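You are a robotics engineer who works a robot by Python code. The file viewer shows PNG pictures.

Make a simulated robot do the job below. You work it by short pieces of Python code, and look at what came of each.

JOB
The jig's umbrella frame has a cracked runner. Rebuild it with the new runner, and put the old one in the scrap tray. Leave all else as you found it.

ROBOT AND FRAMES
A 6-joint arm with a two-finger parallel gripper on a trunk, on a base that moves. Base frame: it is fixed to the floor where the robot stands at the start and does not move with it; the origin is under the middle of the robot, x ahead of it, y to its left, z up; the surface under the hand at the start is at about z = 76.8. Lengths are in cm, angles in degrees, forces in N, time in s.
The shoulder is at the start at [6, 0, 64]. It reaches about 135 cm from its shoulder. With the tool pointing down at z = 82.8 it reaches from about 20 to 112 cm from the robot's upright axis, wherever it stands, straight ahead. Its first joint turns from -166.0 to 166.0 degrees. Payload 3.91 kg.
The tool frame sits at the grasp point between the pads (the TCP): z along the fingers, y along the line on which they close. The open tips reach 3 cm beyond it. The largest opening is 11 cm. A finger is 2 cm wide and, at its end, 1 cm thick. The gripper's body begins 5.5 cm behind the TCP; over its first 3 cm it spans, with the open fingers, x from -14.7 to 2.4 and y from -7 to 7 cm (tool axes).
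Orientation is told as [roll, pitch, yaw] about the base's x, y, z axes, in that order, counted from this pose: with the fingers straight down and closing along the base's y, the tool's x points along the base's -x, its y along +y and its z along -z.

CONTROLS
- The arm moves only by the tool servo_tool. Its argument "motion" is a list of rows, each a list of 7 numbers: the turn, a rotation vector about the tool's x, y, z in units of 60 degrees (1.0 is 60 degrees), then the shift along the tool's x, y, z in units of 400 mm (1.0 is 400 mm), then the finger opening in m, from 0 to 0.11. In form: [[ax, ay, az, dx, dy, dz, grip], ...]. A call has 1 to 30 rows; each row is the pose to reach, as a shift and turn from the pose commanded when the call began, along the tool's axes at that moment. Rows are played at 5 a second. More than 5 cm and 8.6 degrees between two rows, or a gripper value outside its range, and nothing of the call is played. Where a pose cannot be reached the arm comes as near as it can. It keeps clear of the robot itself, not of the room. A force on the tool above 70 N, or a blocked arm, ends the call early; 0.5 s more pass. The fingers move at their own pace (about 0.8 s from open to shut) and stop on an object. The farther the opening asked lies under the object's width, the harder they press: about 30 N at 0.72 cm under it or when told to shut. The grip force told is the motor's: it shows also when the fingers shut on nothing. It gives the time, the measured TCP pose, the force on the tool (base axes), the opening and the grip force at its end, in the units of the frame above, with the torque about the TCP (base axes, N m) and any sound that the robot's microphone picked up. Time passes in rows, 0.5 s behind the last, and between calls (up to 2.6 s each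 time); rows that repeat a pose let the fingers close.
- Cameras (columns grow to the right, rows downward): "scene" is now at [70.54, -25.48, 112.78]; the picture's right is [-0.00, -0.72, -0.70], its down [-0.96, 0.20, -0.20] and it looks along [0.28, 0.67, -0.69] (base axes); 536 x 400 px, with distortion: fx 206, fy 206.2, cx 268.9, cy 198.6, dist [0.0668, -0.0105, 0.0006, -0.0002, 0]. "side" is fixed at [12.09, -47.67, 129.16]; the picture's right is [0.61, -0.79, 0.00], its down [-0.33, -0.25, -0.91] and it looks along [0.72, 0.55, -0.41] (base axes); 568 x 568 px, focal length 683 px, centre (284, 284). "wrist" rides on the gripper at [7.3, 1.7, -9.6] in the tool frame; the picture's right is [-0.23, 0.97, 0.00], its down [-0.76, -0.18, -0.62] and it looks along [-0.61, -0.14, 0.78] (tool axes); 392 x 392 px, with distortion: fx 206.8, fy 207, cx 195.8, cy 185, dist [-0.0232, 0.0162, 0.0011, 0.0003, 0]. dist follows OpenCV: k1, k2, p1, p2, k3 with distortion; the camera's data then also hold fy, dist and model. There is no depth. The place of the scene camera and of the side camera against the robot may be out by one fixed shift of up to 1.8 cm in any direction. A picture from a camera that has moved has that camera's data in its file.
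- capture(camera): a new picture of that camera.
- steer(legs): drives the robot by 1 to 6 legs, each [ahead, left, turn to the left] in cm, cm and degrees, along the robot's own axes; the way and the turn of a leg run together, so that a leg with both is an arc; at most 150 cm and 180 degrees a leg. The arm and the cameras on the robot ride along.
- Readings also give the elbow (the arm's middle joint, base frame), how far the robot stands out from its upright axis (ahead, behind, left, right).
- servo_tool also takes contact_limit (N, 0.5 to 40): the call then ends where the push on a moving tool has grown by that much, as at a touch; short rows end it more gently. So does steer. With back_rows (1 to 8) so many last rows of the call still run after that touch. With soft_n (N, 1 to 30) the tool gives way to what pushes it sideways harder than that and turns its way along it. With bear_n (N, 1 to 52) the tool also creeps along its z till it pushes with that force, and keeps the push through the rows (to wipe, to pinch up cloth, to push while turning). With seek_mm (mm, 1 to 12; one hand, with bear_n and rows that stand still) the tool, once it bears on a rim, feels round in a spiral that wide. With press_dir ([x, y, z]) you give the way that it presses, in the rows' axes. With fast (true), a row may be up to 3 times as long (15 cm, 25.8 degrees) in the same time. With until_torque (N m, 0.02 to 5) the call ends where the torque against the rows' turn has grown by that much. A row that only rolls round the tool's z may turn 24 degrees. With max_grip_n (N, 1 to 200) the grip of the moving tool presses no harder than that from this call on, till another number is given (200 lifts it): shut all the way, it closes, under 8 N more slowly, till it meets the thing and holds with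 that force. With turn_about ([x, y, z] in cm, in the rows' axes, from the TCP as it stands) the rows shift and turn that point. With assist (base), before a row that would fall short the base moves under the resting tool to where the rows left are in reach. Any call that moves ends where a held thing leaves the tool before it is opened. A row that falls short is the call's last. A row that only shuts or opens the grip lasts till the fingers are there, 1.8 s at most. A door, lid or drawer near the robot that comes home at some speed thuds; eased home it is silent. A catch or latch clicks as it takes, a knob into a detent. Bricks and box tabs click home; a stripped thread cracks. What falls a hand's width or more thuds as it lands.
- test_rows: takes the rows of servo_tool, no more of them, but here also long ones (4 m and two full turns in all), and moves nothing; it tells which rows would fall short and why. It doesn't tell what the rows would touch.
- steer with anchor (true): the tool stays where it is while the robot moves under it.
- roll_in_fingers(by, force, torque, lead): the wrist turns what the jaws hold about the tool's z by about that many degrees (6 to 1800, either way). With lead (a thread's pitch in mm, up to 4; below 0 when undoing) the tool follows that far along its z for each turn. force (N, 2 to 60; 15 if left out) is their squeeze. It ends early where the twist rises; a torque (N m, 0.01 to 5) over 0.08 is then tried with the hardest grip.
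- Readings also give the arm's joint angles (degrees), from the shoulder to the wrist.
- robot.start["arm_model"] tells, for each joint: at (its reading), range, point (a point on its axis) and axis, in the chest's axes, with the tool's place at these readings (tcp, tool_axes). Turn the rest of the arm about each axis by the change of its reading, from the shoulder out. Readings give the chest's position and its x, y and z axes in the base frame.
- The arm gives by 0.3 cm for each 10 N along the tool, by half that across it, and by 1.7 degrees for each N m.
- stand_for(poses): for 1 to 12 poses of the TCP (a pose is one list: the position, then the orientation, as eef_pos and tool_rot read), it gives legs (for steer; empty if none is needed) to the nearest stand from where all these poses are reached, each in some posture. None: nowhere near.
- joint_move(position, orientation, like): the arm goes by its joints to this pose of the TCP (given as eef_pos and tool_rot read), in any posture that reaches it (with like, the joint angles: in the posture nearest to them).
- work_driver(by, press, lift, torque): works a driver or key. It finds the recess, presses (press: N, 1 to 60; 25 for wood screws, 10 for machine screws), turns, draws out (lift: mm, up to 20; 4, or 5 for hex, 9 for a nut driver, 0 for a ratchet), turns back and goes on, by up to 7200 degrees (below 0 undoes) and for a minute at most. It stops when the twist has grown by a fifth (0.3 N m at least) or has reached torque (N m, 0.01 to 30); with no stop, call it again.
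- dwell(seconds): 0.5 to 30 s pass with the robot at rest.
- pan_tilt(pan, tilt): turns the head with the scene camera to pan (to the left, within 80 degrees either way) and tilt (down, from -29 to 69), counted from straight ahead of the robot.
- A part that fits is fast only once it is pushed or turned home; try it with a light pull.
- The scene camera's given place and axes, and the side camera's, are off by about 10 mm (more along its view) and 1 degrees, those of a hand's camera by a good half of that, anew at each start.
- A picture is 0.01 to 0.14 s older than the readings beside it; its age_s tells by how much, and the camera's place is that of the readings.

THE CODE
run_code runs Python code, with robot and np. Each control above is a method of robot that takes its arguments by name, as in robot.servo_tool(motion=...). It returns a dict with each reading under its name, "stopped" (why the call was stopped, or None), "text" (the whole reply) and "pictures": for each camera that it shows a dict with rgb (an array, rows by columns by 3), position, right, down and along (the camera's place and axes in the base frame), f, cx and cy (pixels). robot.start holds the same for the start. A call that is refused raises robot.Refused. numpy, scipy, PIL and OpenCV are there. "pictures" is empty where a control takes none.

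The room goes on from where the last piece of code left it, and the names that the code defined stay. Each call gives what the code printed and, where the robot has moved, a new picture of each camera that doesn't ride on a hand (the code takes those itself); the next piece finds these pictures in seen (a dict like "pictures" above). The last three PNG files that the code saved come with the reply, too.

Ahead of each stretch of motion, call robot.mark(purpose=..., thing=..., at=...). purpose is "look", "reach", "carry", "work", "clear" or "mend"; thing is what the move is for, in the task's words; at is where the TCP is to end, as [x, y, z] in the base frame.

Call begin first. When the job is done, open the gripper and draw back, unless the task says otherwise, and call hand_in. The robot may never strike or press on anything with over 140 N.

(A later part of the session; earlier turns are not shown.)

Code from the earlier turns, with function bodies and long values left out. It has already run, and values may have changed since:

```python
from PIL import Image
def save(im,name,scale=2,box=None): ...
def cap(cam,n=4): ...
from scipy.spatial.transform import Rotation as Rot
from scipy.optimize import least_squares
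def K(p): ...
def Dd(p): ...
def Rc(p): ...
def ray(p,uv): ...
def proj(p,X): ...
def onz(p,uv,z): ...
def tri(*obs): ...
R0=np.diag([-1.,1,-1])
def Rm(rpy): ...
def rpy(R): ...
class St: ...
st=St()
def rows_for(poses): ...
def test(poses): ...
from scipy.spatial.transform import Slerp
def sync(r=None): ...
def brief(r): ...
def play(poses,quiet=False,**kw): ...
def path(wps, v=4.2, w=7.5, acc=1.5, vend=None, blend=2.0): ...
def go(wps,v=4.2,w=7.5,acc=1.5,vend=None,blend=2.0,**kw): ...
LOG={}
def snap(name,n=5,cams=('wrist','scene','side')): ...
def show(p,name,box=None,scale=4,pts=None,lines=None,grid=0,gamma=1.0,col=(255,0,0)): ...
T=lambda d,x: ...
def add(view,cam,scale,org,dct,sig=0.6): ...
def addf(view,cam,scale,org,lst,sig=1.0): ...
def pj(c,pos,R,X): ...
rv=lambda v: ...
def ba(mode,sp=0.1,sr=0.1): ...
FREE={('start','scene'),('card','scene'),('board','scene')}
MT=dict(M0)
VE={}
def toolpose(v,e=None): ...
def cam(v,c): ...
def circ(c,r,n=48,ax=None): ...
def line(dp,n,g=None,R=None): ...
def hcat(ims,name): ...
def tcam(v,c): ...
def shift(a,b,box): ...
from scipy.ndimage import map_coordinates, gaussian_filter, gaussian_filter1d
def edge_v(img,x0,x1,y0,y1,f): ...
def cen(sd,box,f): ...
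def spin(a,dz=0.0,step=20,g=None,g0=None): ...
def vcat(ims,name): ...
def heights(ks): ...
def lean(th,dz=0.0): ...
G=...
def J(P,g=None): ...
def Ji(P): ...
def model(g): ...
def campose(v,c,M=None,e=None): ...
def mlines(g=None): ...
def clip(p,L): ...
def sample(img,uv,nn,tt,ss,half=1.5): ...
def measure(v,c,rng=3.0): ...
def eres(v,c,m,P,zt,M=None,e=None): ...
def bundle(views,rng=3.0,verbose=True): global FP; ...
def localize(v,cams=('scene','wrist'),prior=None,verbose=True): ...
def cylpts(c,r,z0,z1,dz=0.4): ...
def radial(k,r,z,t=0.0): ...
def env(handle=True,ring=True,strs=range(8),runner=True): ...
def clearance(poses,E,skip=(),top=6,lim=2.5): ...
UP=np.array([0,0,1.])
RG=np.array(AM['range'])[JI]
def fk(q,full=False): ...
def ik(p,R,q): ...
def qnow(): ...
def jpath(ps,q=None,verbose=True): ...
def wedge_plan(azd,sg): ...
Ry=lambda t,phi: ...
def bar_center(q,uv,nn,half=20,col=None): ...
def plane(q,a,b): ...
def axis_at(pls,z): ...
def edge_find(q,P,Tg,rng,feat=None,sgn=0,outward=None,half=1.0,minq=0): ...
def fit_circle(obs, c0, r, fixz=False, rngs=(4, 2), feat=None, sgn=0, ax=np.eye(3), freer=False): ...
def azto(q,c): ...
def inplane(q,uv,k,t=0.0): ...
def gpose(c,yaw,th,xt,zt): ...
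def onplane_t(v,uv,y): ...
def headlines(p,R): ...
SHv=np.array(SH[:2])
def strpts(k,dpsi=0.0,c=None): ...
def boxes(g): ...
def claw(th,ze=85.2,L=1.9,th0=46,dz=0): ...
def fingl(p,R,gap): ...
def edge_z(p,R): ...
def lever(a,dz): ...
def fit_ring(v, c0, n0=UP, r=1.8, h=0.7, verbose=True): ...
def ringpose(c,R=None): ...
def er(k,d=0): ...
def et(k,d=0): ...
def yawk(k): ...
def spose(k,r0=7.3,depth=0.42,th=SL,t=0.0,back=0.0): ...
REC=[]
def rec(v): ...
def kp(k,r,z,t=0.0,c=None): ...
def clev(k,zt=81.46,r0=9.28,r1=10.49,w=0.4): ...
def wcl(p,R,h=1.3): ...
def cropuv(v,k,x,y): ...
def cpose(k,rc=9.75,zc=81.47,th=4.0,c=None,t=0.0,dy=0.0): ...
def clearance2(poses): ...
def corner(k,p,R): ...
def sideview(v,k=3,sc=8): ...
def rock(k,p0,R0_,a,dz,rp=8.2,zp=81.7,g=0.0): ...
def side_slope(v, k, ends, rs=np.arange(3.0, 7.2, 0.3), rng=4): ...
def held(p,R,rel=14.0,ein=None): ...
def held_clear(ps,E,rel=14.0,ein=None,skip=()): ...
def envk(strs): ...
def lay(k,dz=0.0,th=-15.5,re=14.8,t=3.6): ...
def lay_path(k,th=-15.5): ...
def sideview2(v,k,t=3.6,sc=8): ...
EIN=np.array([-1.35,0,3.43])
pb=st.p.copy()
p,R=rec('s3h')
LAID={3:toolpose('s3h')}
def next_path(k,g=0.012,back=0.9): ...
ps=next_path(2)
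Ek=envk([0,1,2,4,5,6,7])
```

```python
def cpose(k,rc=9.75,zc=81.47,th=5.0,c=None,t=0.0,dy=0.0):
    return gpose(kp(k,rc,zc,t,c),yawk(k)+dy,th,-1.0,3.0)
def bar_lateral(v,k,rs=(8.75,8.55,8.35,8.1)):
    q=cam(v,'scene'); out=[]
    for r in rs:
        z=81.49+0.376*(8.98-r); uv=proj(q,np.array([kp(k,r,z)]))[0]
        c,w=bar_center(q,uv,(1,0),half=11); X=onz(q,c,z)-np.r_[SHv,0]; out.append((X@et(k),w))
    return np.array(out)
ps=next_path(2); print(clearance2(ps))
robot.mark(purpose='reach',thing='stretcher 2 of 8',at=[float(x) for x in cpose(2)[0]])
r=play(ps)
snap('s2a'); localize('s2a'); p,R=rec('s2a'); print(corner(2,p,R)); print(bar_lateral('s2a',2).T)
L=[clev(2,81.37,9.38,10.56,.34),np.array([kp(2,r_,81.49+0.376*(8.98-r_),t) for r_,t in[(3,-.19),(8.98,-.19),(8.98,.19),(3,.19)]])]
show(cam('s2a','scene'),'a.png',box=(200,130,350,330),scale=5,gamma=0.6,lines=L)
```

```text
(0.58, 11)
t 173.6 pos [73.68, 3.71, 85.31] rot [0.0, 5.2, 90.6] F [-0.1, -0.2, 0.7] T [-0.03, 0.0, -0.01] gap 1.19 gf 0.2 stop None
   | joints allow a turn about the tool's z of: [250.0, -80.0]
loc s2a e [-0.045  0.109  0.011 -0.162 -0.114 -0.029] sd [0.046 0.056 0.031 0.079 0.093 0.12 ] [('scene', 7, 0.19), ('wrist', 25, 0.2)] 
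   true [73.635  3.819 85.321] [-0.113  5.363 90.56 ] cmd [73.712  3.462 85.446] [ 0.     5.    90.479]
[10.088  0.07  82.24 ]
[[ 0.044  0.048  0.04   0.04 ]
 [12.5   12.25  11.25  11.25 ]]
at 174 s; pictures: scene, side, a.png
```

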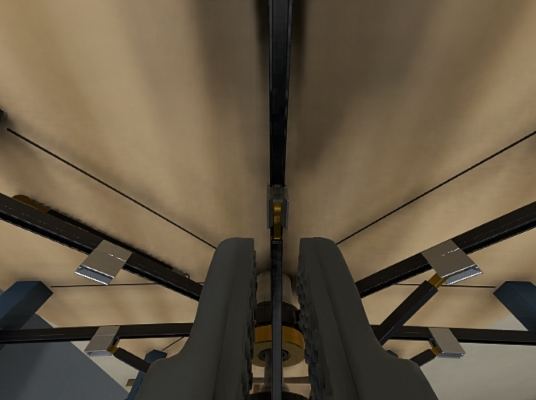

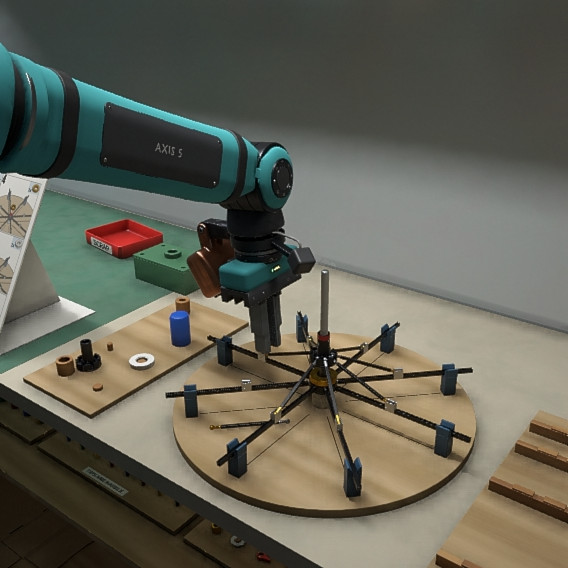

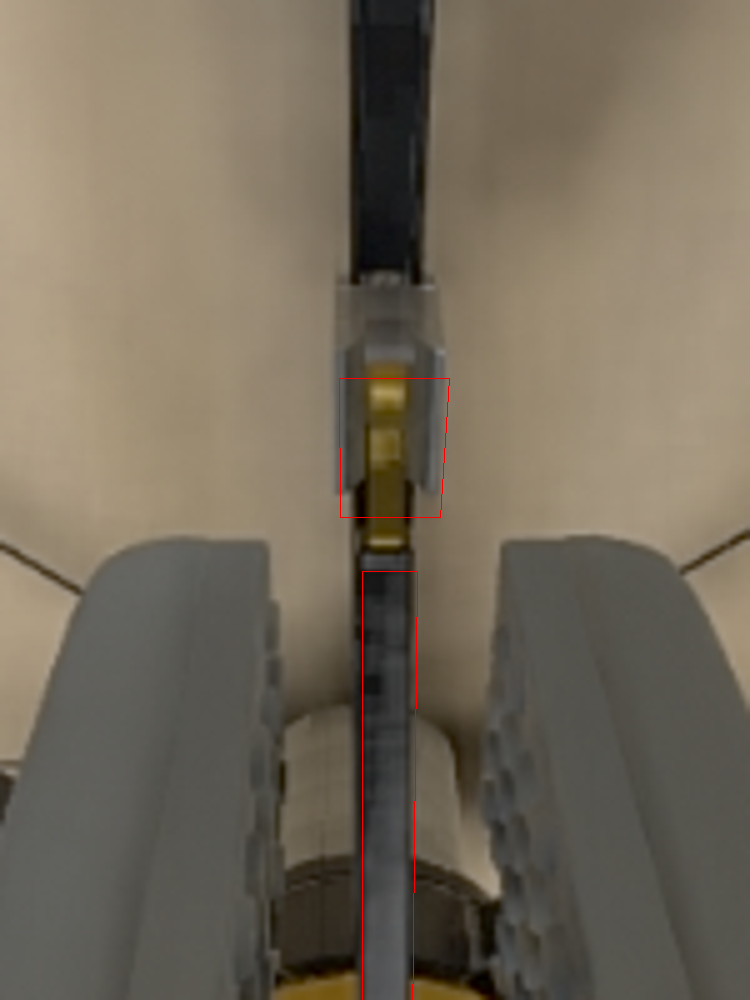

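```python
LZ=dict(z=77.13)
def linepts():
    r=np.arange(3.8,15.3,0.6); P=np.vstack([radial(k,r,LZ['z']) for k in range(8)]); T=np.vstack([radial(k,r+1,LZ['z']) for k in range(8)])-P
    return P,T
def measure_l(v,c,rng=4.0):
    p=LOG[v][c]; pos,R=campose(v,c); P,Tg=linepts(); H,Wd=p['rgb'].shape[:2]
    q=(P-pos)@R.T; ok=(q[:,2]>1)&(np.hypot(q[:,0],q[:,1])/np.maximum(q[:,2],1e-3)<1.7)&(np.linalg.norm(q,axis=1)<(24 if c=='scene' else 26))
    idx=np.where(ok)[0]; P,Tg=P[idx],Tg[idx]
    if not len(idx): return np.zeros((0,6))
    uv=pj(p,pos,R,P); tt=pj(p,pos,R,P+0.05*Tg)-uv; tt/=np.linalg.norm(tt,axis=1)[:,None]; nn=np.c_[-tt[:,1],tt[:,0]]
    m=rng+5; ss=np.arange(-m,m+.01,0.25); S=sample(p['rgb'],uv,nn,tt,ss,2.0); out=[]
    for i in range(len(idx)):
        if not(m<uv[i,0]<Wd-m and m<uv[i,1]<H-m): continue
        L=S[i].mean(1); ch=(S[i][:,0]-S[i][:,2])/(S[i].sum(1)+5); g=gaussian_filter1d(L,3.5,order=2); win=np.where(np.abs(ss)<=rng)[0]; j=win[g[win].argmax()]
        if j in(win[0],win[-1]): continue
        k=12 if c=='scene' else 14; a,b=L[j-k],L[j+k]
        if L[j]>(0.8 if c=='scene' else 0.9)*min(a,b) or not(0.8<a/b<1.25) or min(ch[j-k],ch[j+k])<0.06 or min(a,b)<40: continue
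        if abs(L[j-k-5]/a-1)>0.12 or abs(L[j+k+5]/b-1)>0.12: continue
        if c=='wrist' and L[j]<0.5*min(a,b): continue
        s=ss[j]+0.125*(g[j-1]-g[j+1])/(g[j-1]-2*g[j]+g[j+1]); out.append((idx[i],0,*(uv[i]+s*nn[i]),*nn[i]))
    return np.array(out).reshape(-1,6)
def loc2(v,verbose=True,edges=True):
    VE[v]=np.zeros(6); P=model(G)[0]; PL=linepts()[0]
    for rng in (5.0,3.0,2.0):
        ms=[(c,measure(v,c,min(rng,4)),P) for c in('scene','wrist') if edges]+[(c,measure_l(v,c,rng),PL) for c in('scene','wrist')]
        f=lambda e:np.concatenate([eres(v,c,m,X,G['zt'],None,e)/(0.4 if c=='wrist' else 0.3) for c,m,X in ms]+[e/np.array([.09,.09,.07,.13,.13,.13])])
        s=least_squares(f,VE[v],loss='cauchy' if rng<4 else 'soft_l1',f_scale=1.5); VE[v]=s.x
    sd=np.sqrt(np.diag(np.linalg.inv(s.jac.T@s.jac))); p,R=toolpose(v)
    if verbose: print('loc',v,'e',VE[v],'sd',sd[:3],[(c[0],len(m),round(float(1.48*np.median(np.abs(eres(v,c,m,X,G['zt'])))),2)) for c,m,X in ms if len(m)],'true',p,rpy(R))
    return p,R
for v in ['r5','k0','k3','k4','s3a','s3b','s3d','s3f','s3g','s3h','s2a']:
    old=VE[v].copy(); loc2(v); print('     change',VE[v]-old)
```

```text
loc r5 e [ 0.058  0.01  -0.053 -0.045  0.087 -0.071] sd [0.015 0.011 0.012] [('s', 32, 0.31), ('w', 43, 0.33), ('s', 28, 0.12), ('w', 2, 1.68)] true [74.238 -4.72  87.947] [ 0.035 28.193 45.445]
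     change [ 0.077  0.062  0.008 -0.037  0.069  0.02 ]
loc k0 e [ 0.073  0.058 -0.046 -0.228  0.037 -0.213] sd [0.02  0.013 0.021] [('s', 12, 0.31), ('w', 71, 0.14), ('s', 11, 0.11)] true [73.903 -5.222 86.814] [-0.679 46.325 67.13 ]
     change [ 0.053  0.022 -0.005 -0.044  0.097 -0.056]
loc k3 e [ 0.168 -0.016  0.082 -0.186  0.018 -0.066] sd [0.01  0.007 0.015] [('s', 53, 0.16), ('w', 37, 0.29), ('s', 36, 0.09)] true [74.128 -4.656 88.212] [ 0.039 27.779 67.605]
     change [ 0.102  0.086  0.001 -0.066  0.155 -0.087]
loc k4 e [-0.005  0.053 -0.071 -0.19   0.041 -0.019] sd [0.011 0.006 0.014] [('s', 58, 0.17), ('w', 42, 0.33), ('s', 39, 0.08)] true [74.215 -4.577 89.499] [ 0.161 27.792 67.663]
     change [ 0.074  0.107  0.009 -0.08   0.116 -0.104]
loc s3a e [ 0.05  -0.038  0.081  0.013 -0.006  0.05 ] sd [0.017 0.01  0.007] [('s', 29, 0.17), ('w', 33, 0.12), ('s', 29, 0.07), ('w', 31, 0.08)] true [67.43   0.682 86.331] [ -0.214  20.596 135.345]
     change [ 0.022  0.015 -0.011 -0.012  0.019  0.018]
loc s3b e [-0.061  0.069 -0.067  0.066 -0.069 -0.012] sd [0.015 0.01  0.006] [('s', 26, 0.15), ('w', 23, 0.15), ('s', 30, 0.09), ('w', 37, 0.07)] true [67.949  0.259 84.543] [ -0.102  20.903 135.452]
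     change [-0.02   0.04  -0.03  -0.028 -0.061 -0.071]
loc s3d e [-0.005  0.048  0.051 -0.065  0.027 -0.076] sd [0.02  0.011 0.007] [('s', 13, 0.11), ('w', 38, 0.15), ('s', 26, 0.08), ('w', 3, 0.62)] true [67.405  0.858 84.551] [  0.165   3.926 135.529]
     change [ 0.015  0.008 -0.002  0.028 -0.006 -0.185]
loc s3f e [ 0.004  0.02  -0.02   0.09  -0.04  -0.034] sd [0.016 0.01  0.007] [('s', 25, 0.13), ('w', 35, 0.16), ('s', 29, 0.09), ('w', 25, 0.11)] true [67.004  1.25  85.41 ] [  0.004  16.066 135.64 ]
     change [ 0.026  0.03  -0.015 -0.017 -0.002 -0.059]
loc s3g e [ 0.028 -0.181 -0.084  0.188  0.088 -0.202] sd [0.012 0.005 0.005] [('s', 14, 0.31), ('w', 33, 0.27), ('s', 11, 0.24), ('w', 32, 0.21)] true [62.308  0.619 81.076] [ -0.175 -15.495 135.318]
     change [-0.02   0.005 -0.06   0.202 -0.006 -0.119]
loc s3h e [-0.025  0.023 -0.036  0.192  0.13  -0.062] sd [0.014 0.006 0.006] [('s', 13, 0.49), ('w', 29, 0.23), ('s', 3, 0.29), ('w', 29, 0.2)] true [62.315  0.643 80.434] [ -0.147 -15.527 135.351]
     change [-0.014  0.004 -0.051  0.17   0.047 -0.033]
loc s2a e [-0.002 -0.013  0.079 -0.009  0.051  0.024] sd [0.011 0.011 0.006] [('s', 6, 0.22), ('w', 24, 0.16), ('s', 45, 0.02), ('w', 3, 1.09)] true [73.678  3.697 85.389] [ 0.052  5.209 90.629]
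     change [ 0.044 -0.122  0.069  0.152  0.165  0.054]
at 174 s; pictures: none, as the robot has not moved
```

```python
import copy, time
from scipy.sparse import lil_matrix
print(FREE, {k:(v if k=='W' else '') for k,v in MT.items()})
views=[v for v,d in LOG.items() if 'R' in d and 'scene' in d and 'wrist' in d and v not in('start','card','board','c0','s3a2') and not any((v,c) in FREE for c in('scene','wrist'))]
VEold=copy.deepcopy(VE); MT0=copy.deepcopy(MT); G0=dict(G)
t0=time.time()
for v in views: loc2(v,verbose=False)
print(len(views),time.time()-t0)
MS={v:[(c,measure(v,c,2.0),0) for c in('scene','wrist')]+[(c,measure_l(v,c,2.5),1) for c in('scene','wrist')] for v in views}
MS={v:[(c,m,t) for c,m,t in ms if len(m)>=4] for v,ms in MS.items()}
print(sum(len(m) for ms in MS.values() for c,m,t in ms))
```

```text
{('board', 'scene'), ('start', 'scene'), ('card', 'scene')} {'scene': '', 'wrist': '', 'side': '', ('board', 'scene'): '', ('start', 'scene'): '', ('card', 'scene'): '', 'W': array([-0.153,  0.098, -1.169])}
57 27.7220401763916
8762
at 174 s; pictures: none, as the robot has not moved
```

```python
gk=['cx','cy','psi','Rd','zd','zb','bx0','bx1','by0','by1','rx0','rx1','ry0','ry1']
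def unpack(x):
    M=dict(MT0); i=0
    for c in('scene','wrist'):
        M[c]=(MT0[c][0]+x[i:i+3],MT0[c][1]@rv(x[i+3:i+6]).T); i+=6
    M['W']=MT0['W']+x[i:i+3]; i+=3
    g=dict(G0)
    for k in gk: g[k]=G0[k]+x[i]; i+=1
    lz=x[i]; dpsi=x[i+1]; i+=2
    return M,g,lz,dpsi,i
NG=15+len(gk)+2
def lpts(g,lz,dpsi):
    r=np.arange(3.8,15.3,0.6); return np.vstack([J(np.c_[r*np.cos(np.radians(45*k+dpsi)),r*np.sin(np.radians(45*k+dpsi)),0*r+g['zd']+0.01+lz],g) for k in range(8)])
def bres(x):
    M,g,lz,dpsi,i=unpack(x); Ps=(model(g)[0],lpts(g,lz,dpsi)); out=[]
    for n,v in enumerate(views):
        e=x[NG+6*n:NG+6*n+6]
        for c,m,t in MS[v]: out.append(eres(v,c,m,Ps[t],g['zt'],M,e)/((0.25 if t else 0.4) if c=='wrist' else (0.2 if t else 0.35)))
        out.append(e/np.array([.07,.07,.05,.12,.12,.1]))
    out.append(np.array([lz/0.02,dpsi/0.02]))
    return np.concatenate(out)
x0=np.r_[np.zeros(NG),np.concatenate([VE[v] for v in views])]
N=len(bres(x0)); S=lil_matrix((N,len(x0)),dtype=int); S[:,:NG]=1; i=0
for n,v in enumerate(views):
    m=sum(len(m) for c,m,t in MS[v])+6; S[i:i+m,NG+6*n:NG+6*n+6]=1; i+=m
def gn(x,it=6):
    for _ in range(it):
        r0=bres(x); Jm=np.zeros((N,len(x)))
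        for j in range(NG):
            d=np.zeros(len(x)); d[j]=1e-3; Jm[:,j]=(bres(x+d)-r0)/1e-3
        Sd=S.toarray().astype(bool)
        for j in range(6):
            d=np.zeros(len(x)); d[NG+j::6]=1e-3; dr=(bres(x+d)-r0)/1e-3
            for n in range(len(views)): col=NG+6*n+j; Jm[Sd[:,col],col]=dr[Sd[:,col]]
        w=1/(1+(r0/1.5)**2); Hh=Jm.T@(Jm*w[:,None])+1e-6*np.eye(len(x)); dx=-np.linalg.solve(Hh,Jm.T@(w*r0)); x=x+dx
        print(round(np.log1p((r0/1.5)**2).sum(),1),round(np.abs(dx).max(),3),end=' | ')
    return x,np.sqrt(np.diag(np.linalg.inv(Hh)))
t0=time.time(); xb,sdb=gn(x0,7); print(time.time()-t0)
print('scene',xb[:6],'wrist',xb[6:12],'W',xb[12:15]); print(dict(zip(gk+['lz','dpsi'],xb[15:NG].round(3)))); print(sdb[:NG].round(3))
Eall=xb[NG:].reshape(-1,6); print(Eall.mean(0),Eall.std(0))
```

```text
863.1 0.22 | 671.6 0.032 | 665.3 0.01 | 664.8 0.004 | 664.8 0.002 | 664.7 0.001 | 664.7 0.0 | 7.65080451965332
scene [ 0.006 -0.022 -0.05  -0.021  0.012  0.121] wrist [-0.026  0.033 -0.044  0.017  0.052  0.141] W [-0.001  0.004 -0.02 ]
{'cx': np.float64(0.0), 'cy': np.float64(0.009), 'psi': np.float64(-0.117), 'Rd': np.float64(0.001), 'zd': np.float64(0.028), 'zb': np.float64(0.015), 'bx0': np.float64(-0.004), 'bx1': np.float64(0.01), 'by0': np.float64(0.017), 'by1': np.float64(0.005), 'rx0': np.float64(-0.003), 'rx1': np.float64(0.007), 'ry0': np.float64(-0.164), 'ry1': np.float64(0.002), 'lz': np.float64(0.048), 'dpsi': np.float64(-0.022)}
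[0.013 0.013 0.018 0.019 0.019 0.039 0.014 0.014 0.022 0.02  0.021 0.04  0.003 0.002 0.007 0.012 0.012 0.04  0.015 0.008 0.007 0.017 0.012 0.017 0.03  0.019
 0.015 0.046 0.017 0.005 0.014]
[ 0.005  0.003  0.006 -0.014  0.013  0.004] [0.054 0.057 0.064 0.095 0.06  0.07 ]
at 174 s; pictures: none, as the robot has not moved
```

```python
Mn,gn_,lz,dpsi,_=unpack(xb); MT.update(Mn); G.update(gn_); LZ['z']=G['zd']+0.01+lz
for n,v in enumerate(views): VE[v]=xb[NG+6*n:NG+6*n+6].copy()
PSI=float(G['psi'])
def er(k,d=0): a=np.radians(45*k+PSI+d); return np.array([np.cos(a),np.sin(a),0])
def et(k,d=0): a=np.radians(45*k+PSI+d); return np.array([-np.sin(a),np.cos(a),0])
def yawk(k): return ((45*k+135)%360)-135+PSI
for v,c,Rr,p,R in REC:
    pt,Rt=toolpose(v); print(v,(pt-c).round(2),np.degrees(Rot.from_matrix(Rt@Rr.T).as_rotvec()).round(2))
def shaft_planes(v,c,zs,r=0.475,rng=3):
    q=cam(v,c); out=[]
    for z in zs:
        X=np.r_[SHv,z]; d=X-q['position']; d[2]=0; d/=np.linalg.norm(d); n=np.array([-d[1],d[0],0]); rs=[]
        for s in(1,-1):
            e,nn,ok=edge_find(q,(X+s*r*n)[None],UP[None],rng,None,0,(s*n)[None])
            if ok[0]:
                o,dd=ray(q,e[0]); t=((X-o)@d)/(dd@d); rs.append((o+dd*t-X)@n)
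        if len(rs)==2: out.append((z,np.mean(rs),(rs[0]-rs[1])/2,*n[:2]))
    return np.array(out)
for v,c,zs,r in[('k0','scene',(82.0,82.3,82.6),.475),('k3','scene',(85.9,86.3,86.7),.78),('r5','scene',(85.9,86.3,86.7),.78),('k4','scene',(88,88.5,89),.475),('s3a','scene',(85.5,86,86.5),.78),('s3a','scene',(82.1,82.4,82.7),.475),('s2a','scene',(78,78.4),1.25)]:
    print(v,shaft_planes(v,c,zs,r).round(3).tolist())
print(fit_ring('k4',[*SHv,86.95]))
```

```text
s3a [-0.04  0.01  0.1 ] [ 0.15 -0.1  -0.06]
s3b [-0.01  0.05  0.06] [-0.13 -0.21 -0.01]
s3c [-0.03  0.12 -0.05] [-0.21 -0.06  0.03]
s3d [0.02 0.11 0.06] [-0.02  0.2   0.06]
s3e [0.02 0.13 0.42] [-0.03  0.09  0.19]
s3f [0.   0.11 0.01] [-0.04 -0.    0.17]
s3g [ 0.   -0.01  0.16] [-0.05 -0.22 -0.13]
s3h [-0.02  0.08  0.01] [-0.04 -0.   -0.03]
s2a [-0.02  0.2  -0.04] [-0.15  0.06  0.13]
k0 []
k3 [[86.3, -0.037, 0.81, 0.939, -0.343], [86.7, -0.038, 0.81, 0.939, -0.343]]
r5 [[85.9, -0.041, 0.793, 0.767, -0.642], [86.3, -0.039, 0.796, 0.767, -0.642], [86.7, -0.043, 0.797, 0.767, -0.642]]
k4 [[88.0, -0.03, 0.489, 0.936, -0.352], [88.5, -0.027, 0.491, 0.936, -0.352], [89.0, -0.028, 0.49, 0.936, -0.352]]
s3a [[85.5, 0.046, 0.782, 0.697, 0.717], [86.0, 0.046, 0.782, 0.697, 0.717], [86.5, 0.05, 0.785, 0.697, 0.717]]
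s3a [[82.1, 0.024, 0.406, 0.697, 0.717], [82.4, 0.014, 0.481, 0.697, 0.717], [82.7, 0.013, 0.478, 0.697, 0.717]]
s2a [[78.0, 0.072, 1.292, 1.0, 0.023], [78.4, 0.026, 1.236, 1.0, 0.023]]
ring [73.85  -5.409 86.977 -0.902  0.212] 0.2078586005104764 69
[73.85  -5.409 86.977 -0.902  0.212]
at 174 s; pictures: none, as the robot has not moved
```

```python
SHv=np.array([73.75,-5.50])
for v in('s3d','s3e','s2a'): print(v,corner(3 if v[1]=='3' else 2,*toolpose(v)),rpy(toolpose(v)[1]))
def clevL(k): return [clev(k,81.40,9.38,10.56,.34),np.array([kp(k,r_,81.53+0.376*(8.98-r_),t) for r_,t in[(3,-.19),(8.98,-.19),(8.98,.19),(3,.19)]])]
ims=[]
for v,k0 in(('s3a',3),('s2a',2)):
    q=cam(v,'scene'); L=sum([clevL(k) for k in range(8)],[]); row=[]
    for k in(k0+1,k0,k0-1):
        c=proj(q,np.array([kp(k,9.7,81.3)]))[0]; row.append(show(q,None,box=(c[0]-35,c[1]-30,c[0]+35,c[1]+30),scale=8,lines=[l for kk in(k0+1,k0,k0-1) for l in clevL(kk)],gamma=0.6))
    hcat(row,'t.png'); ims.append(Image.open('t.png').copy())
import os; os.remove('t.png')
vcat(ims,'a.png'); print(bar_lateral('s2a',2).T)
```

```text
s3d [ 9.733 -0.062 81.502] [  0.153   3.866 135.554]
s3e [ 9.655 -0.085 81.435] [  0.093  15.957 135.697]
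s2a [ 9.884  0.003 82.331] [ 0.057  5.154 90.613]
[[-0.035 -0.035 -0.04  -0.044]
 [12.5   12.5   12.25  11.5  ]]
at 174 s; pictures: a.png
```

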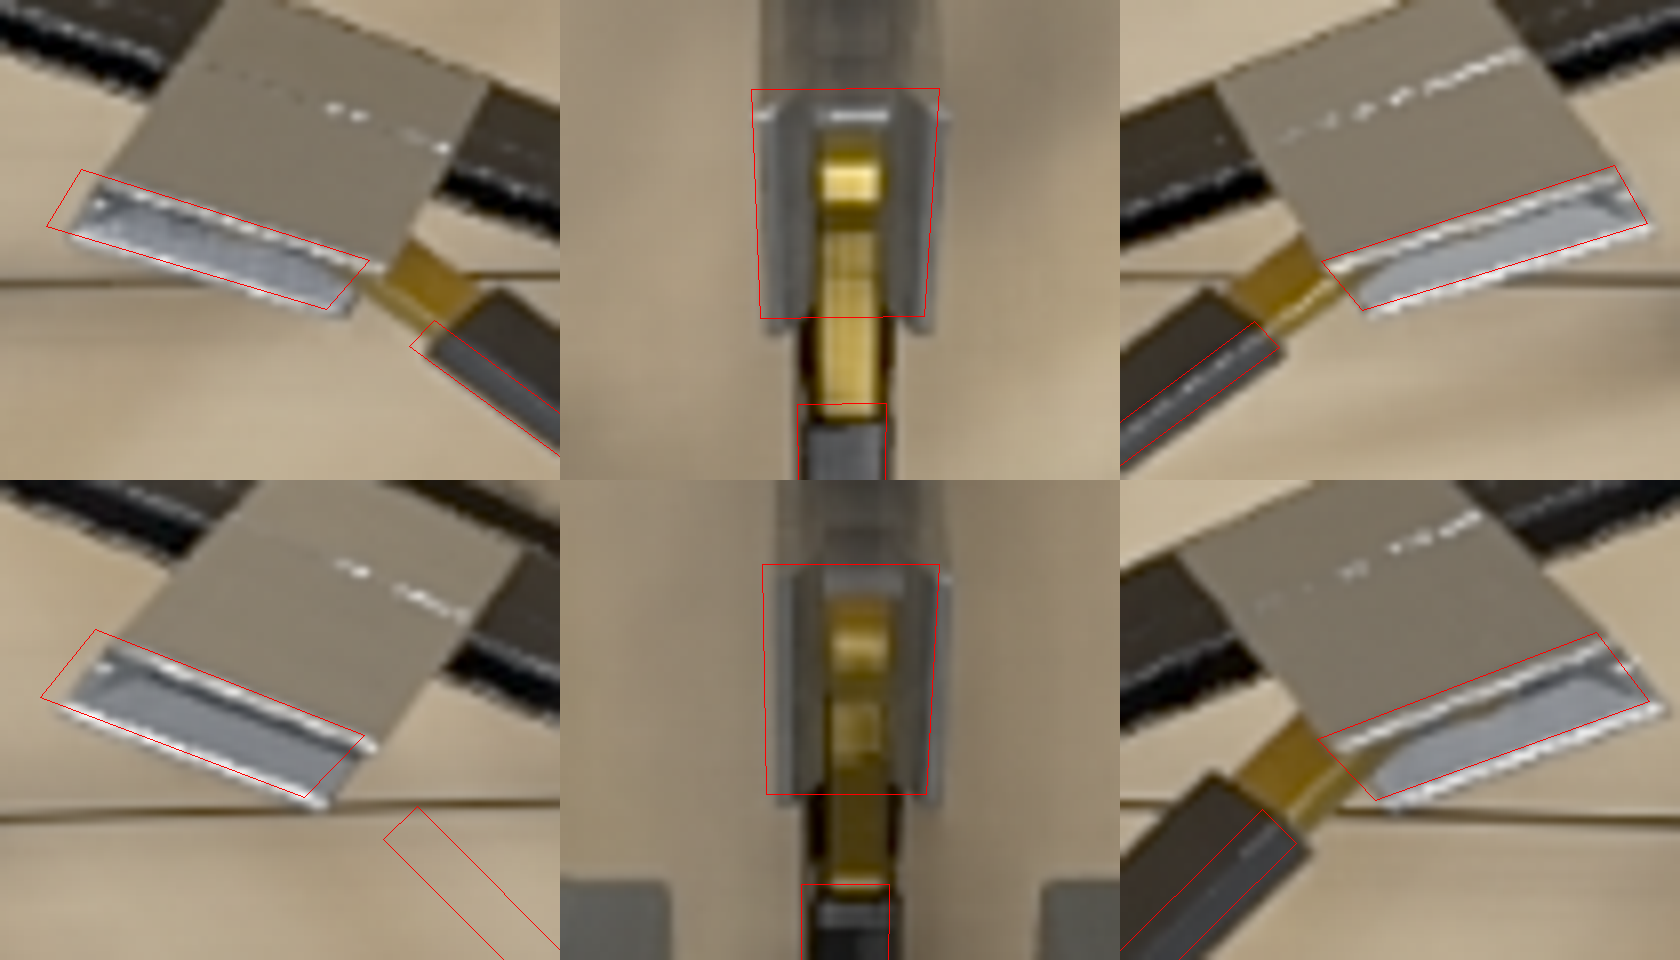

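```python
SHv=np.array([73.80,-5.52])
def clevL(k): return [clev(k,81.45,9.37,10.55,.34),np.array([kp(k,r_,81.58+0.376*(8.97-r_),t) for r_,t in[(3,-.19),(8.97,-.19),(8.97,.19),(3,.19)]])]
def cpose(k,rc=9.72,zc=81.53,th=5.0,c=None,t=0.0,dy=0.0):
    return gpose(kp(k,rc,zc,t,c),yawk(k)+dy,th,-1.0,3.0)
def bar_lateral(v,k,rs=(8.75,8.55,8.35,8.1)):
    q=cam(v,'scene'); out=[]
    for r in rs:
        z=81.58+0.376*(8.97-r); uv=proj(q,np.array([kp(k,r,z)]))[0]
        c,w=bar_center(q,uv,(1,0),half=12); X=onz(q,c,z)-np.r_[SHv,0]; out.append((X@et(k),w))
    return np.array(out)
def heard(r): return [l for l in r['text'].split('\n') if l.startswith('heard')]
def look(v,n=4):
    snap(v,n); p,R=loc2(v); REC.append((v,st.p.copy(),st.R.copy(),p,R)); return p,R
def grip_and_rock(k,v,name):
    t=float(np.median(bar_lateral(v,k)[:,0])); assert abs(t)<0.25,t
    st.p,st.R=toolpose(v); pK,RK=cpose(k,t=t)
    ps=path([(pK,RK,0.011)],v=0.5,acc=0.5,vend=0.3)+[(pK,RK,0.0)]
    r=play(ps,quiet=True); p,R=look('s%db'%k); print('t',round(t,3),'corner',corner(k,p,R),'gap',r['finger_gap'],'F',r['contact_force'],heard(r))
    if not(0.2<r['finger_gap']<0.42): return False
    pk0,Rk0=st.p.copy(),st.R.copy()
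    ps=[rock(k,pk0,Rk0,a,dz,rp=8.6) for a,dz in[(2,-.03),(4.5,-.06),(7,-.06),(8.5,-.06)]]
    robot.mark(purpose='work',thing=name+': lever its eye out of the rib',at=[float(x) for x in ps[-1][0]])
    r=play(ps,quiet=True); p,R=look('s%dc'%k); print('corner',corner(k,p,R),'gap',r['finger_gap'],'F',r['contact_force'],heard(r))
    return any('pop' in h for h in heard(r))
ok=grip_and_rock(2,'s2a','stretcher 2 of 8'); print(ok)
def pics(vs,name='a.png'):
    hcat([show(LOG[v]['scene'],None,box=(215,150,335,400),scale=3.6,gamma=0.6) for v in vs]+[show(LOG[vs[-1]]['wrist'],None,box=(110,0,290,250),scale=3.6,gamma=0.8)],name)
pics(['s2b','s2c'])
```

```text
loc s2b e [-0.005  0.031 -0.029  0.069  0.145 -0.026] sd [0.01  0.008 0.006] [('s', 14, 0.12), ('w', 23, 0.19), ('s', 44, 0.05), ('w', 3, 0.17)] true [73.725  3.431 84.531] [ 0.145  4.83  90.387]
t 0.017 corner [ 9.695  0.026 81.457] gap 0.31 F [-0.3, 1.6, 0.8] []
loc s2c e [0.01  0.072 0.133 0.309 0.003 0.022] sd [0.011 0.007 0.005] [('s', 9, 0.17), ('w', 17, 0.17), ('s', 47, 0.07), ('w', 34, 0.09)] true [73.67   3.822 84.583] [ 0.201 12.991 90.422]
corner [ 9.643  0.082 81.435] gap 0.31 F [-0.5, -0.8, 5.4] ['heard: pop']
True
at 176 s; pictures: scene, side, a.png
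```

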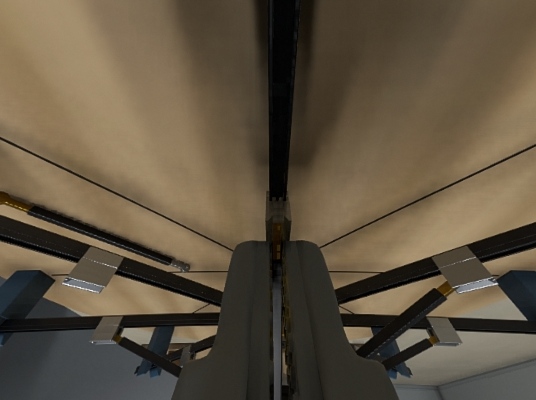

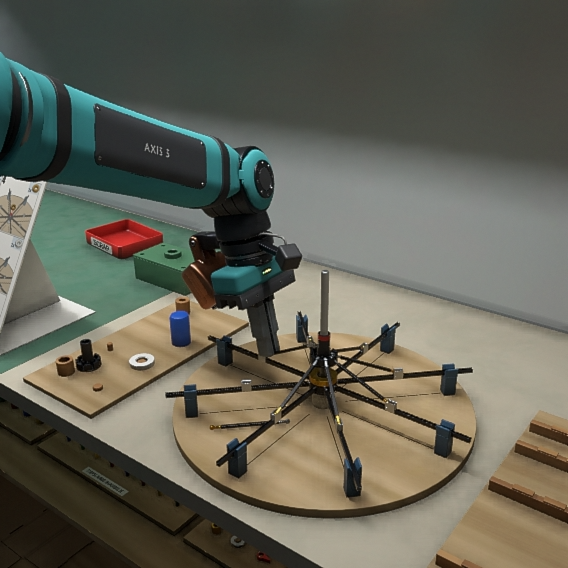

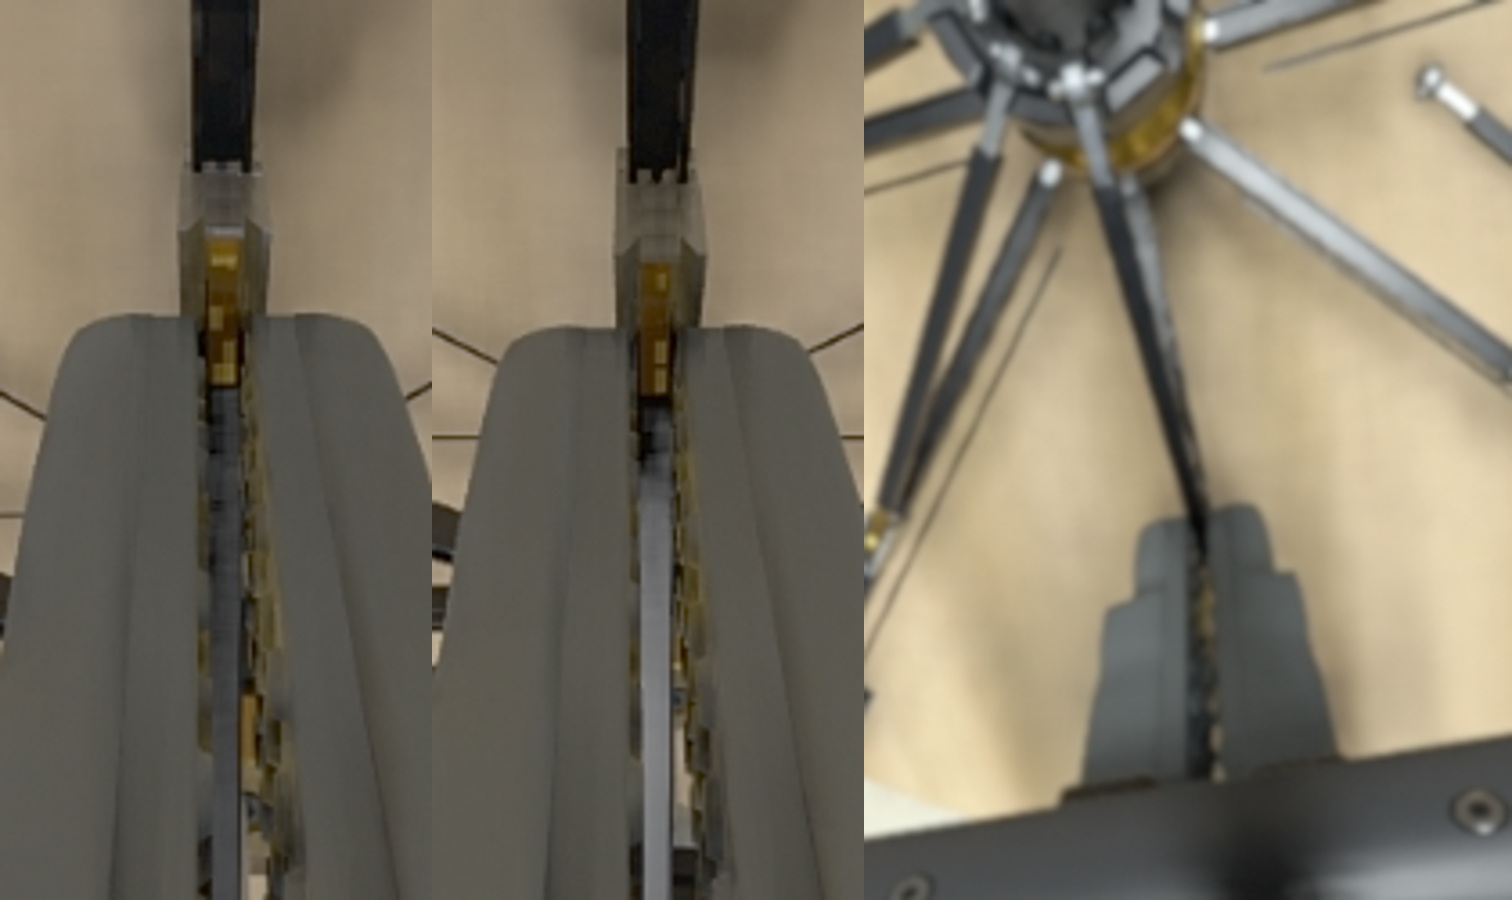

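```python
p,R=toolpose('s3h'); X=p-np.r_[SHv,0]; print(X@er(3),X@et(3),X[2],rpy(R),p+R@np.array([1,0,3]))
def lay(k,dz=0.0,th=-15.2,r=12.5,t=3.6):
    return kp(k,r,80.43+dz,t),rv([0,0,yawk(k)])@rv([0,th,0])@R0
def lay_path(k,th=-15.2):
    Ra=rv([0,0,yawk(k)])@rv([0,4,0])@R0; Rb=lay(k,th=th)[1]
    pa=kp(k,12.2,83.1,2.0)-Ra@EIN
    return path([(st.p+[0,0,1.9],st.R,0.0),(pa,Ra,0.0),(lay(k,3.0,th)[0],Rb,0.0),(lay(k,0.0,th)[0],Rb,0.0)],v=2.2,w=7,acc=0.7,vend=0.3,blend=1.0)
def put_down(k,name,strs):
    ps=lay_path(k); Ek=envk(strs); g_=[(p,R,0.003) for p,R,g in ps]
    print(len(ps),clearance2(ps)); clearance(g_[1:],Ek,top=4,skip=[('w','shaft')]); held_clear(ps[2:],Ek,15); Q=jpath(ps)
    robot.mark(purpose='carry',thing=name+': lay it on the jig beside its rib',at=[float(x) for x in lay(k)[0]])
    r=play(ps,quiet=True); p,R=look('s%dh'%k); print('gap',r['finger_gap'],'F',r['contact_force'],heard(r),r['stopped'],'cmd',st.p)
    return r
r=put_down(2,'stretcher 2 of 8',[0,1,4,5,6,7])
pics(['s3h','s2h'])
```

```text
12.535789158412001 3.6421092125856402 80.48078017314081 [ -0.068 -15.268 135.361] [62.448  0.576 77.323]
12 (2.37, 0)
clear: [((0.26, 10), ('f+', 'bench')), ((0.26, 10), ('f-', 'bench')), ((1.27, 0), ('f+', 'clevis')), ((1.27, 0), ('f-', 'clevis'))]
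held: [((0.66, 4), 'ribs'), ((1.28, 0), 'clevis'), ((1.31, 0), 'runner'), ((1.61, 0), 'shaft')]
q end [ -1.   9. 109.  17.  63. -97.] margin [157.  92.  38. 147.  44.  75.] maxstep [2. 1. 2. 7. 2. 4.] min|q5| 63.0
loc s2h e [-0.091  0.014  0.083  0.009  0.019  0.093] sd [0.01  0.008 0.004] [('s', 13, 0.27), ('w', 23, 0.16), ('s', 5, 0.15), ('w', 12, 0.12)] true [70.169  7.014 80.463] [  0.02  -15.209  90.288]
gap 0.31 F [-0.3, -0.9, 1.2] [] None cmd [70.121  6.957 80.43 ]
at 179 s; pictures: scene, side, a.png
```

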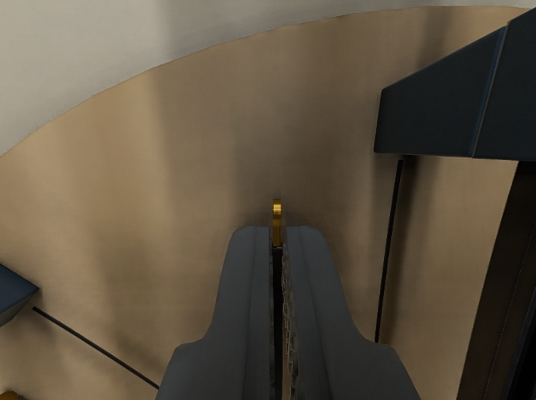

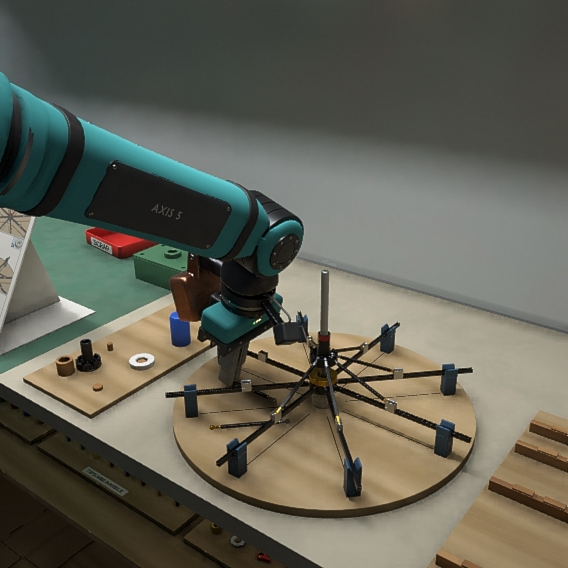

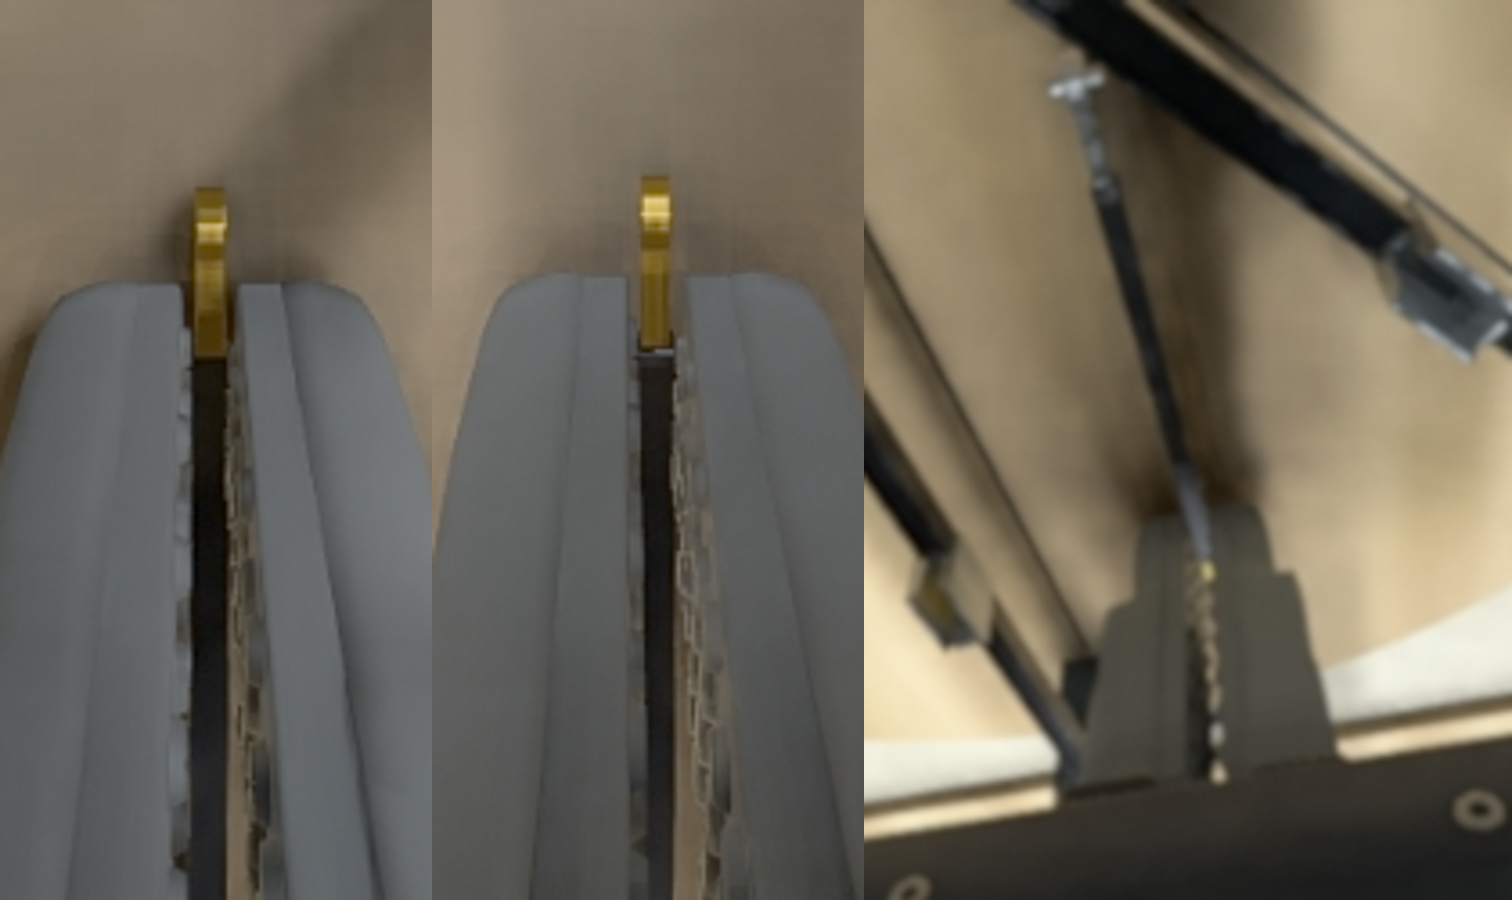

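```python
def cpose(k,rc=9.72,zc=81.57,th=5.0,c=None,t=0.0,dy=0.0):
    return gpose(kp(k,rc,zc,t,c),yawk(k)+dy,th,-1.0,3.0)
def release_and_next(kprev,nprev,k,name,strs):
    LAID[kprev]=toolpose('s%dh'%kprev)
    robot.mark(purpose='clear',thing=nprev,at=[float(x) for x in st.p+[0,0,3]])
    play([(st.p,st.R,0.011)],quiet=True); snap('s%di'%kprev,3)
    ps=next_path(k); c2=clearance2(ps); print(len(ps),c2); assert c2[0]>0.3
    clearance(ps[1:],envk(strs),top=4,skip=[('w','shaft')]); Q=jpath(ps); assert np.minimum(Q-RG[:,0],RG[:,1]-Q).min()>0
    robot.mark(purpose='reach',thing=name,at=[float(x) for x in cpose(k)[0]])
    r=play(ps,quiet=True); p,R=look('s%da'%k); print('corner',corner(k,p,R),r['stopped'],heard(r))
release_and_next(2,'stretcher 2 of 8',1,'stretcher 3 of 8',[0,1,4,5,6,7])
ok=grip_and_rock(1,'s1a','stretcher 3 of 8'); print(ok)
pics(['s2i','s1b','s1c'])
```

```text
12 (0.62, 11)
clear: [((0.72, 10), ('f+', 's1')), ((0.74, 10), ('f-', 's1')), ((1.13, 10), ('f+', 'clevis')), ((1.13, 10), ('f-', 'clevis'))]
q end [ -2.  17.  91.  -4.  75. -43.] margin [162.  91.  38. 147.  40.  75.] maxstep [0. 2. 3. 3. 2. 8.] min|q5| 63.0
loc s1a e [ 0.117 -0.006  0.041 -0.027 -0.06   0.111] sd [0.02  0.009 0.006] [('s', 16, 0.21), ('w', 32, 0.14), ('s', 32, 0.04), ('w', 3, 0.16)] true [80.067  0.884 85.601] [ 0.039  4.877 45.406]
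corner [ 9.701  0.043 82.527] None []
loc s1b e [ 0.087 -0.075 -0.015  0.072 -0.031  0.03 ] sd [0.026 0.011 0.007] [('s', 7, 0.4), ('w', 26, 0.17), ('s', 26, 0.03), ('w', 5, 0.15)] true [80.107  0.855 84.535] [ 0.029  4.827 45.532]
t 0.013 corner [ 9.711 -0.005 81.461] gap 0.29 F [-0.2, 0.0, -0.7] []
loc s1c e [-0.033  0.041  0.017  0.192 -0.134  0.047] sd [0.018 0.008 0.007] [('s', 19, 0.13), ('w', 18, 0.21), ('s', 26, 0.04), ('w', 36, 0.11)] true [80.377  1.121 84.587] [ 0.141 13.17  45.257]
corner [ 9.637 -0.007 81.438] gap 0.29 F [0.4, -0.3, 4.9] ['heard: pop']
True
at 185 s; pictures: scene, side, a.png
```

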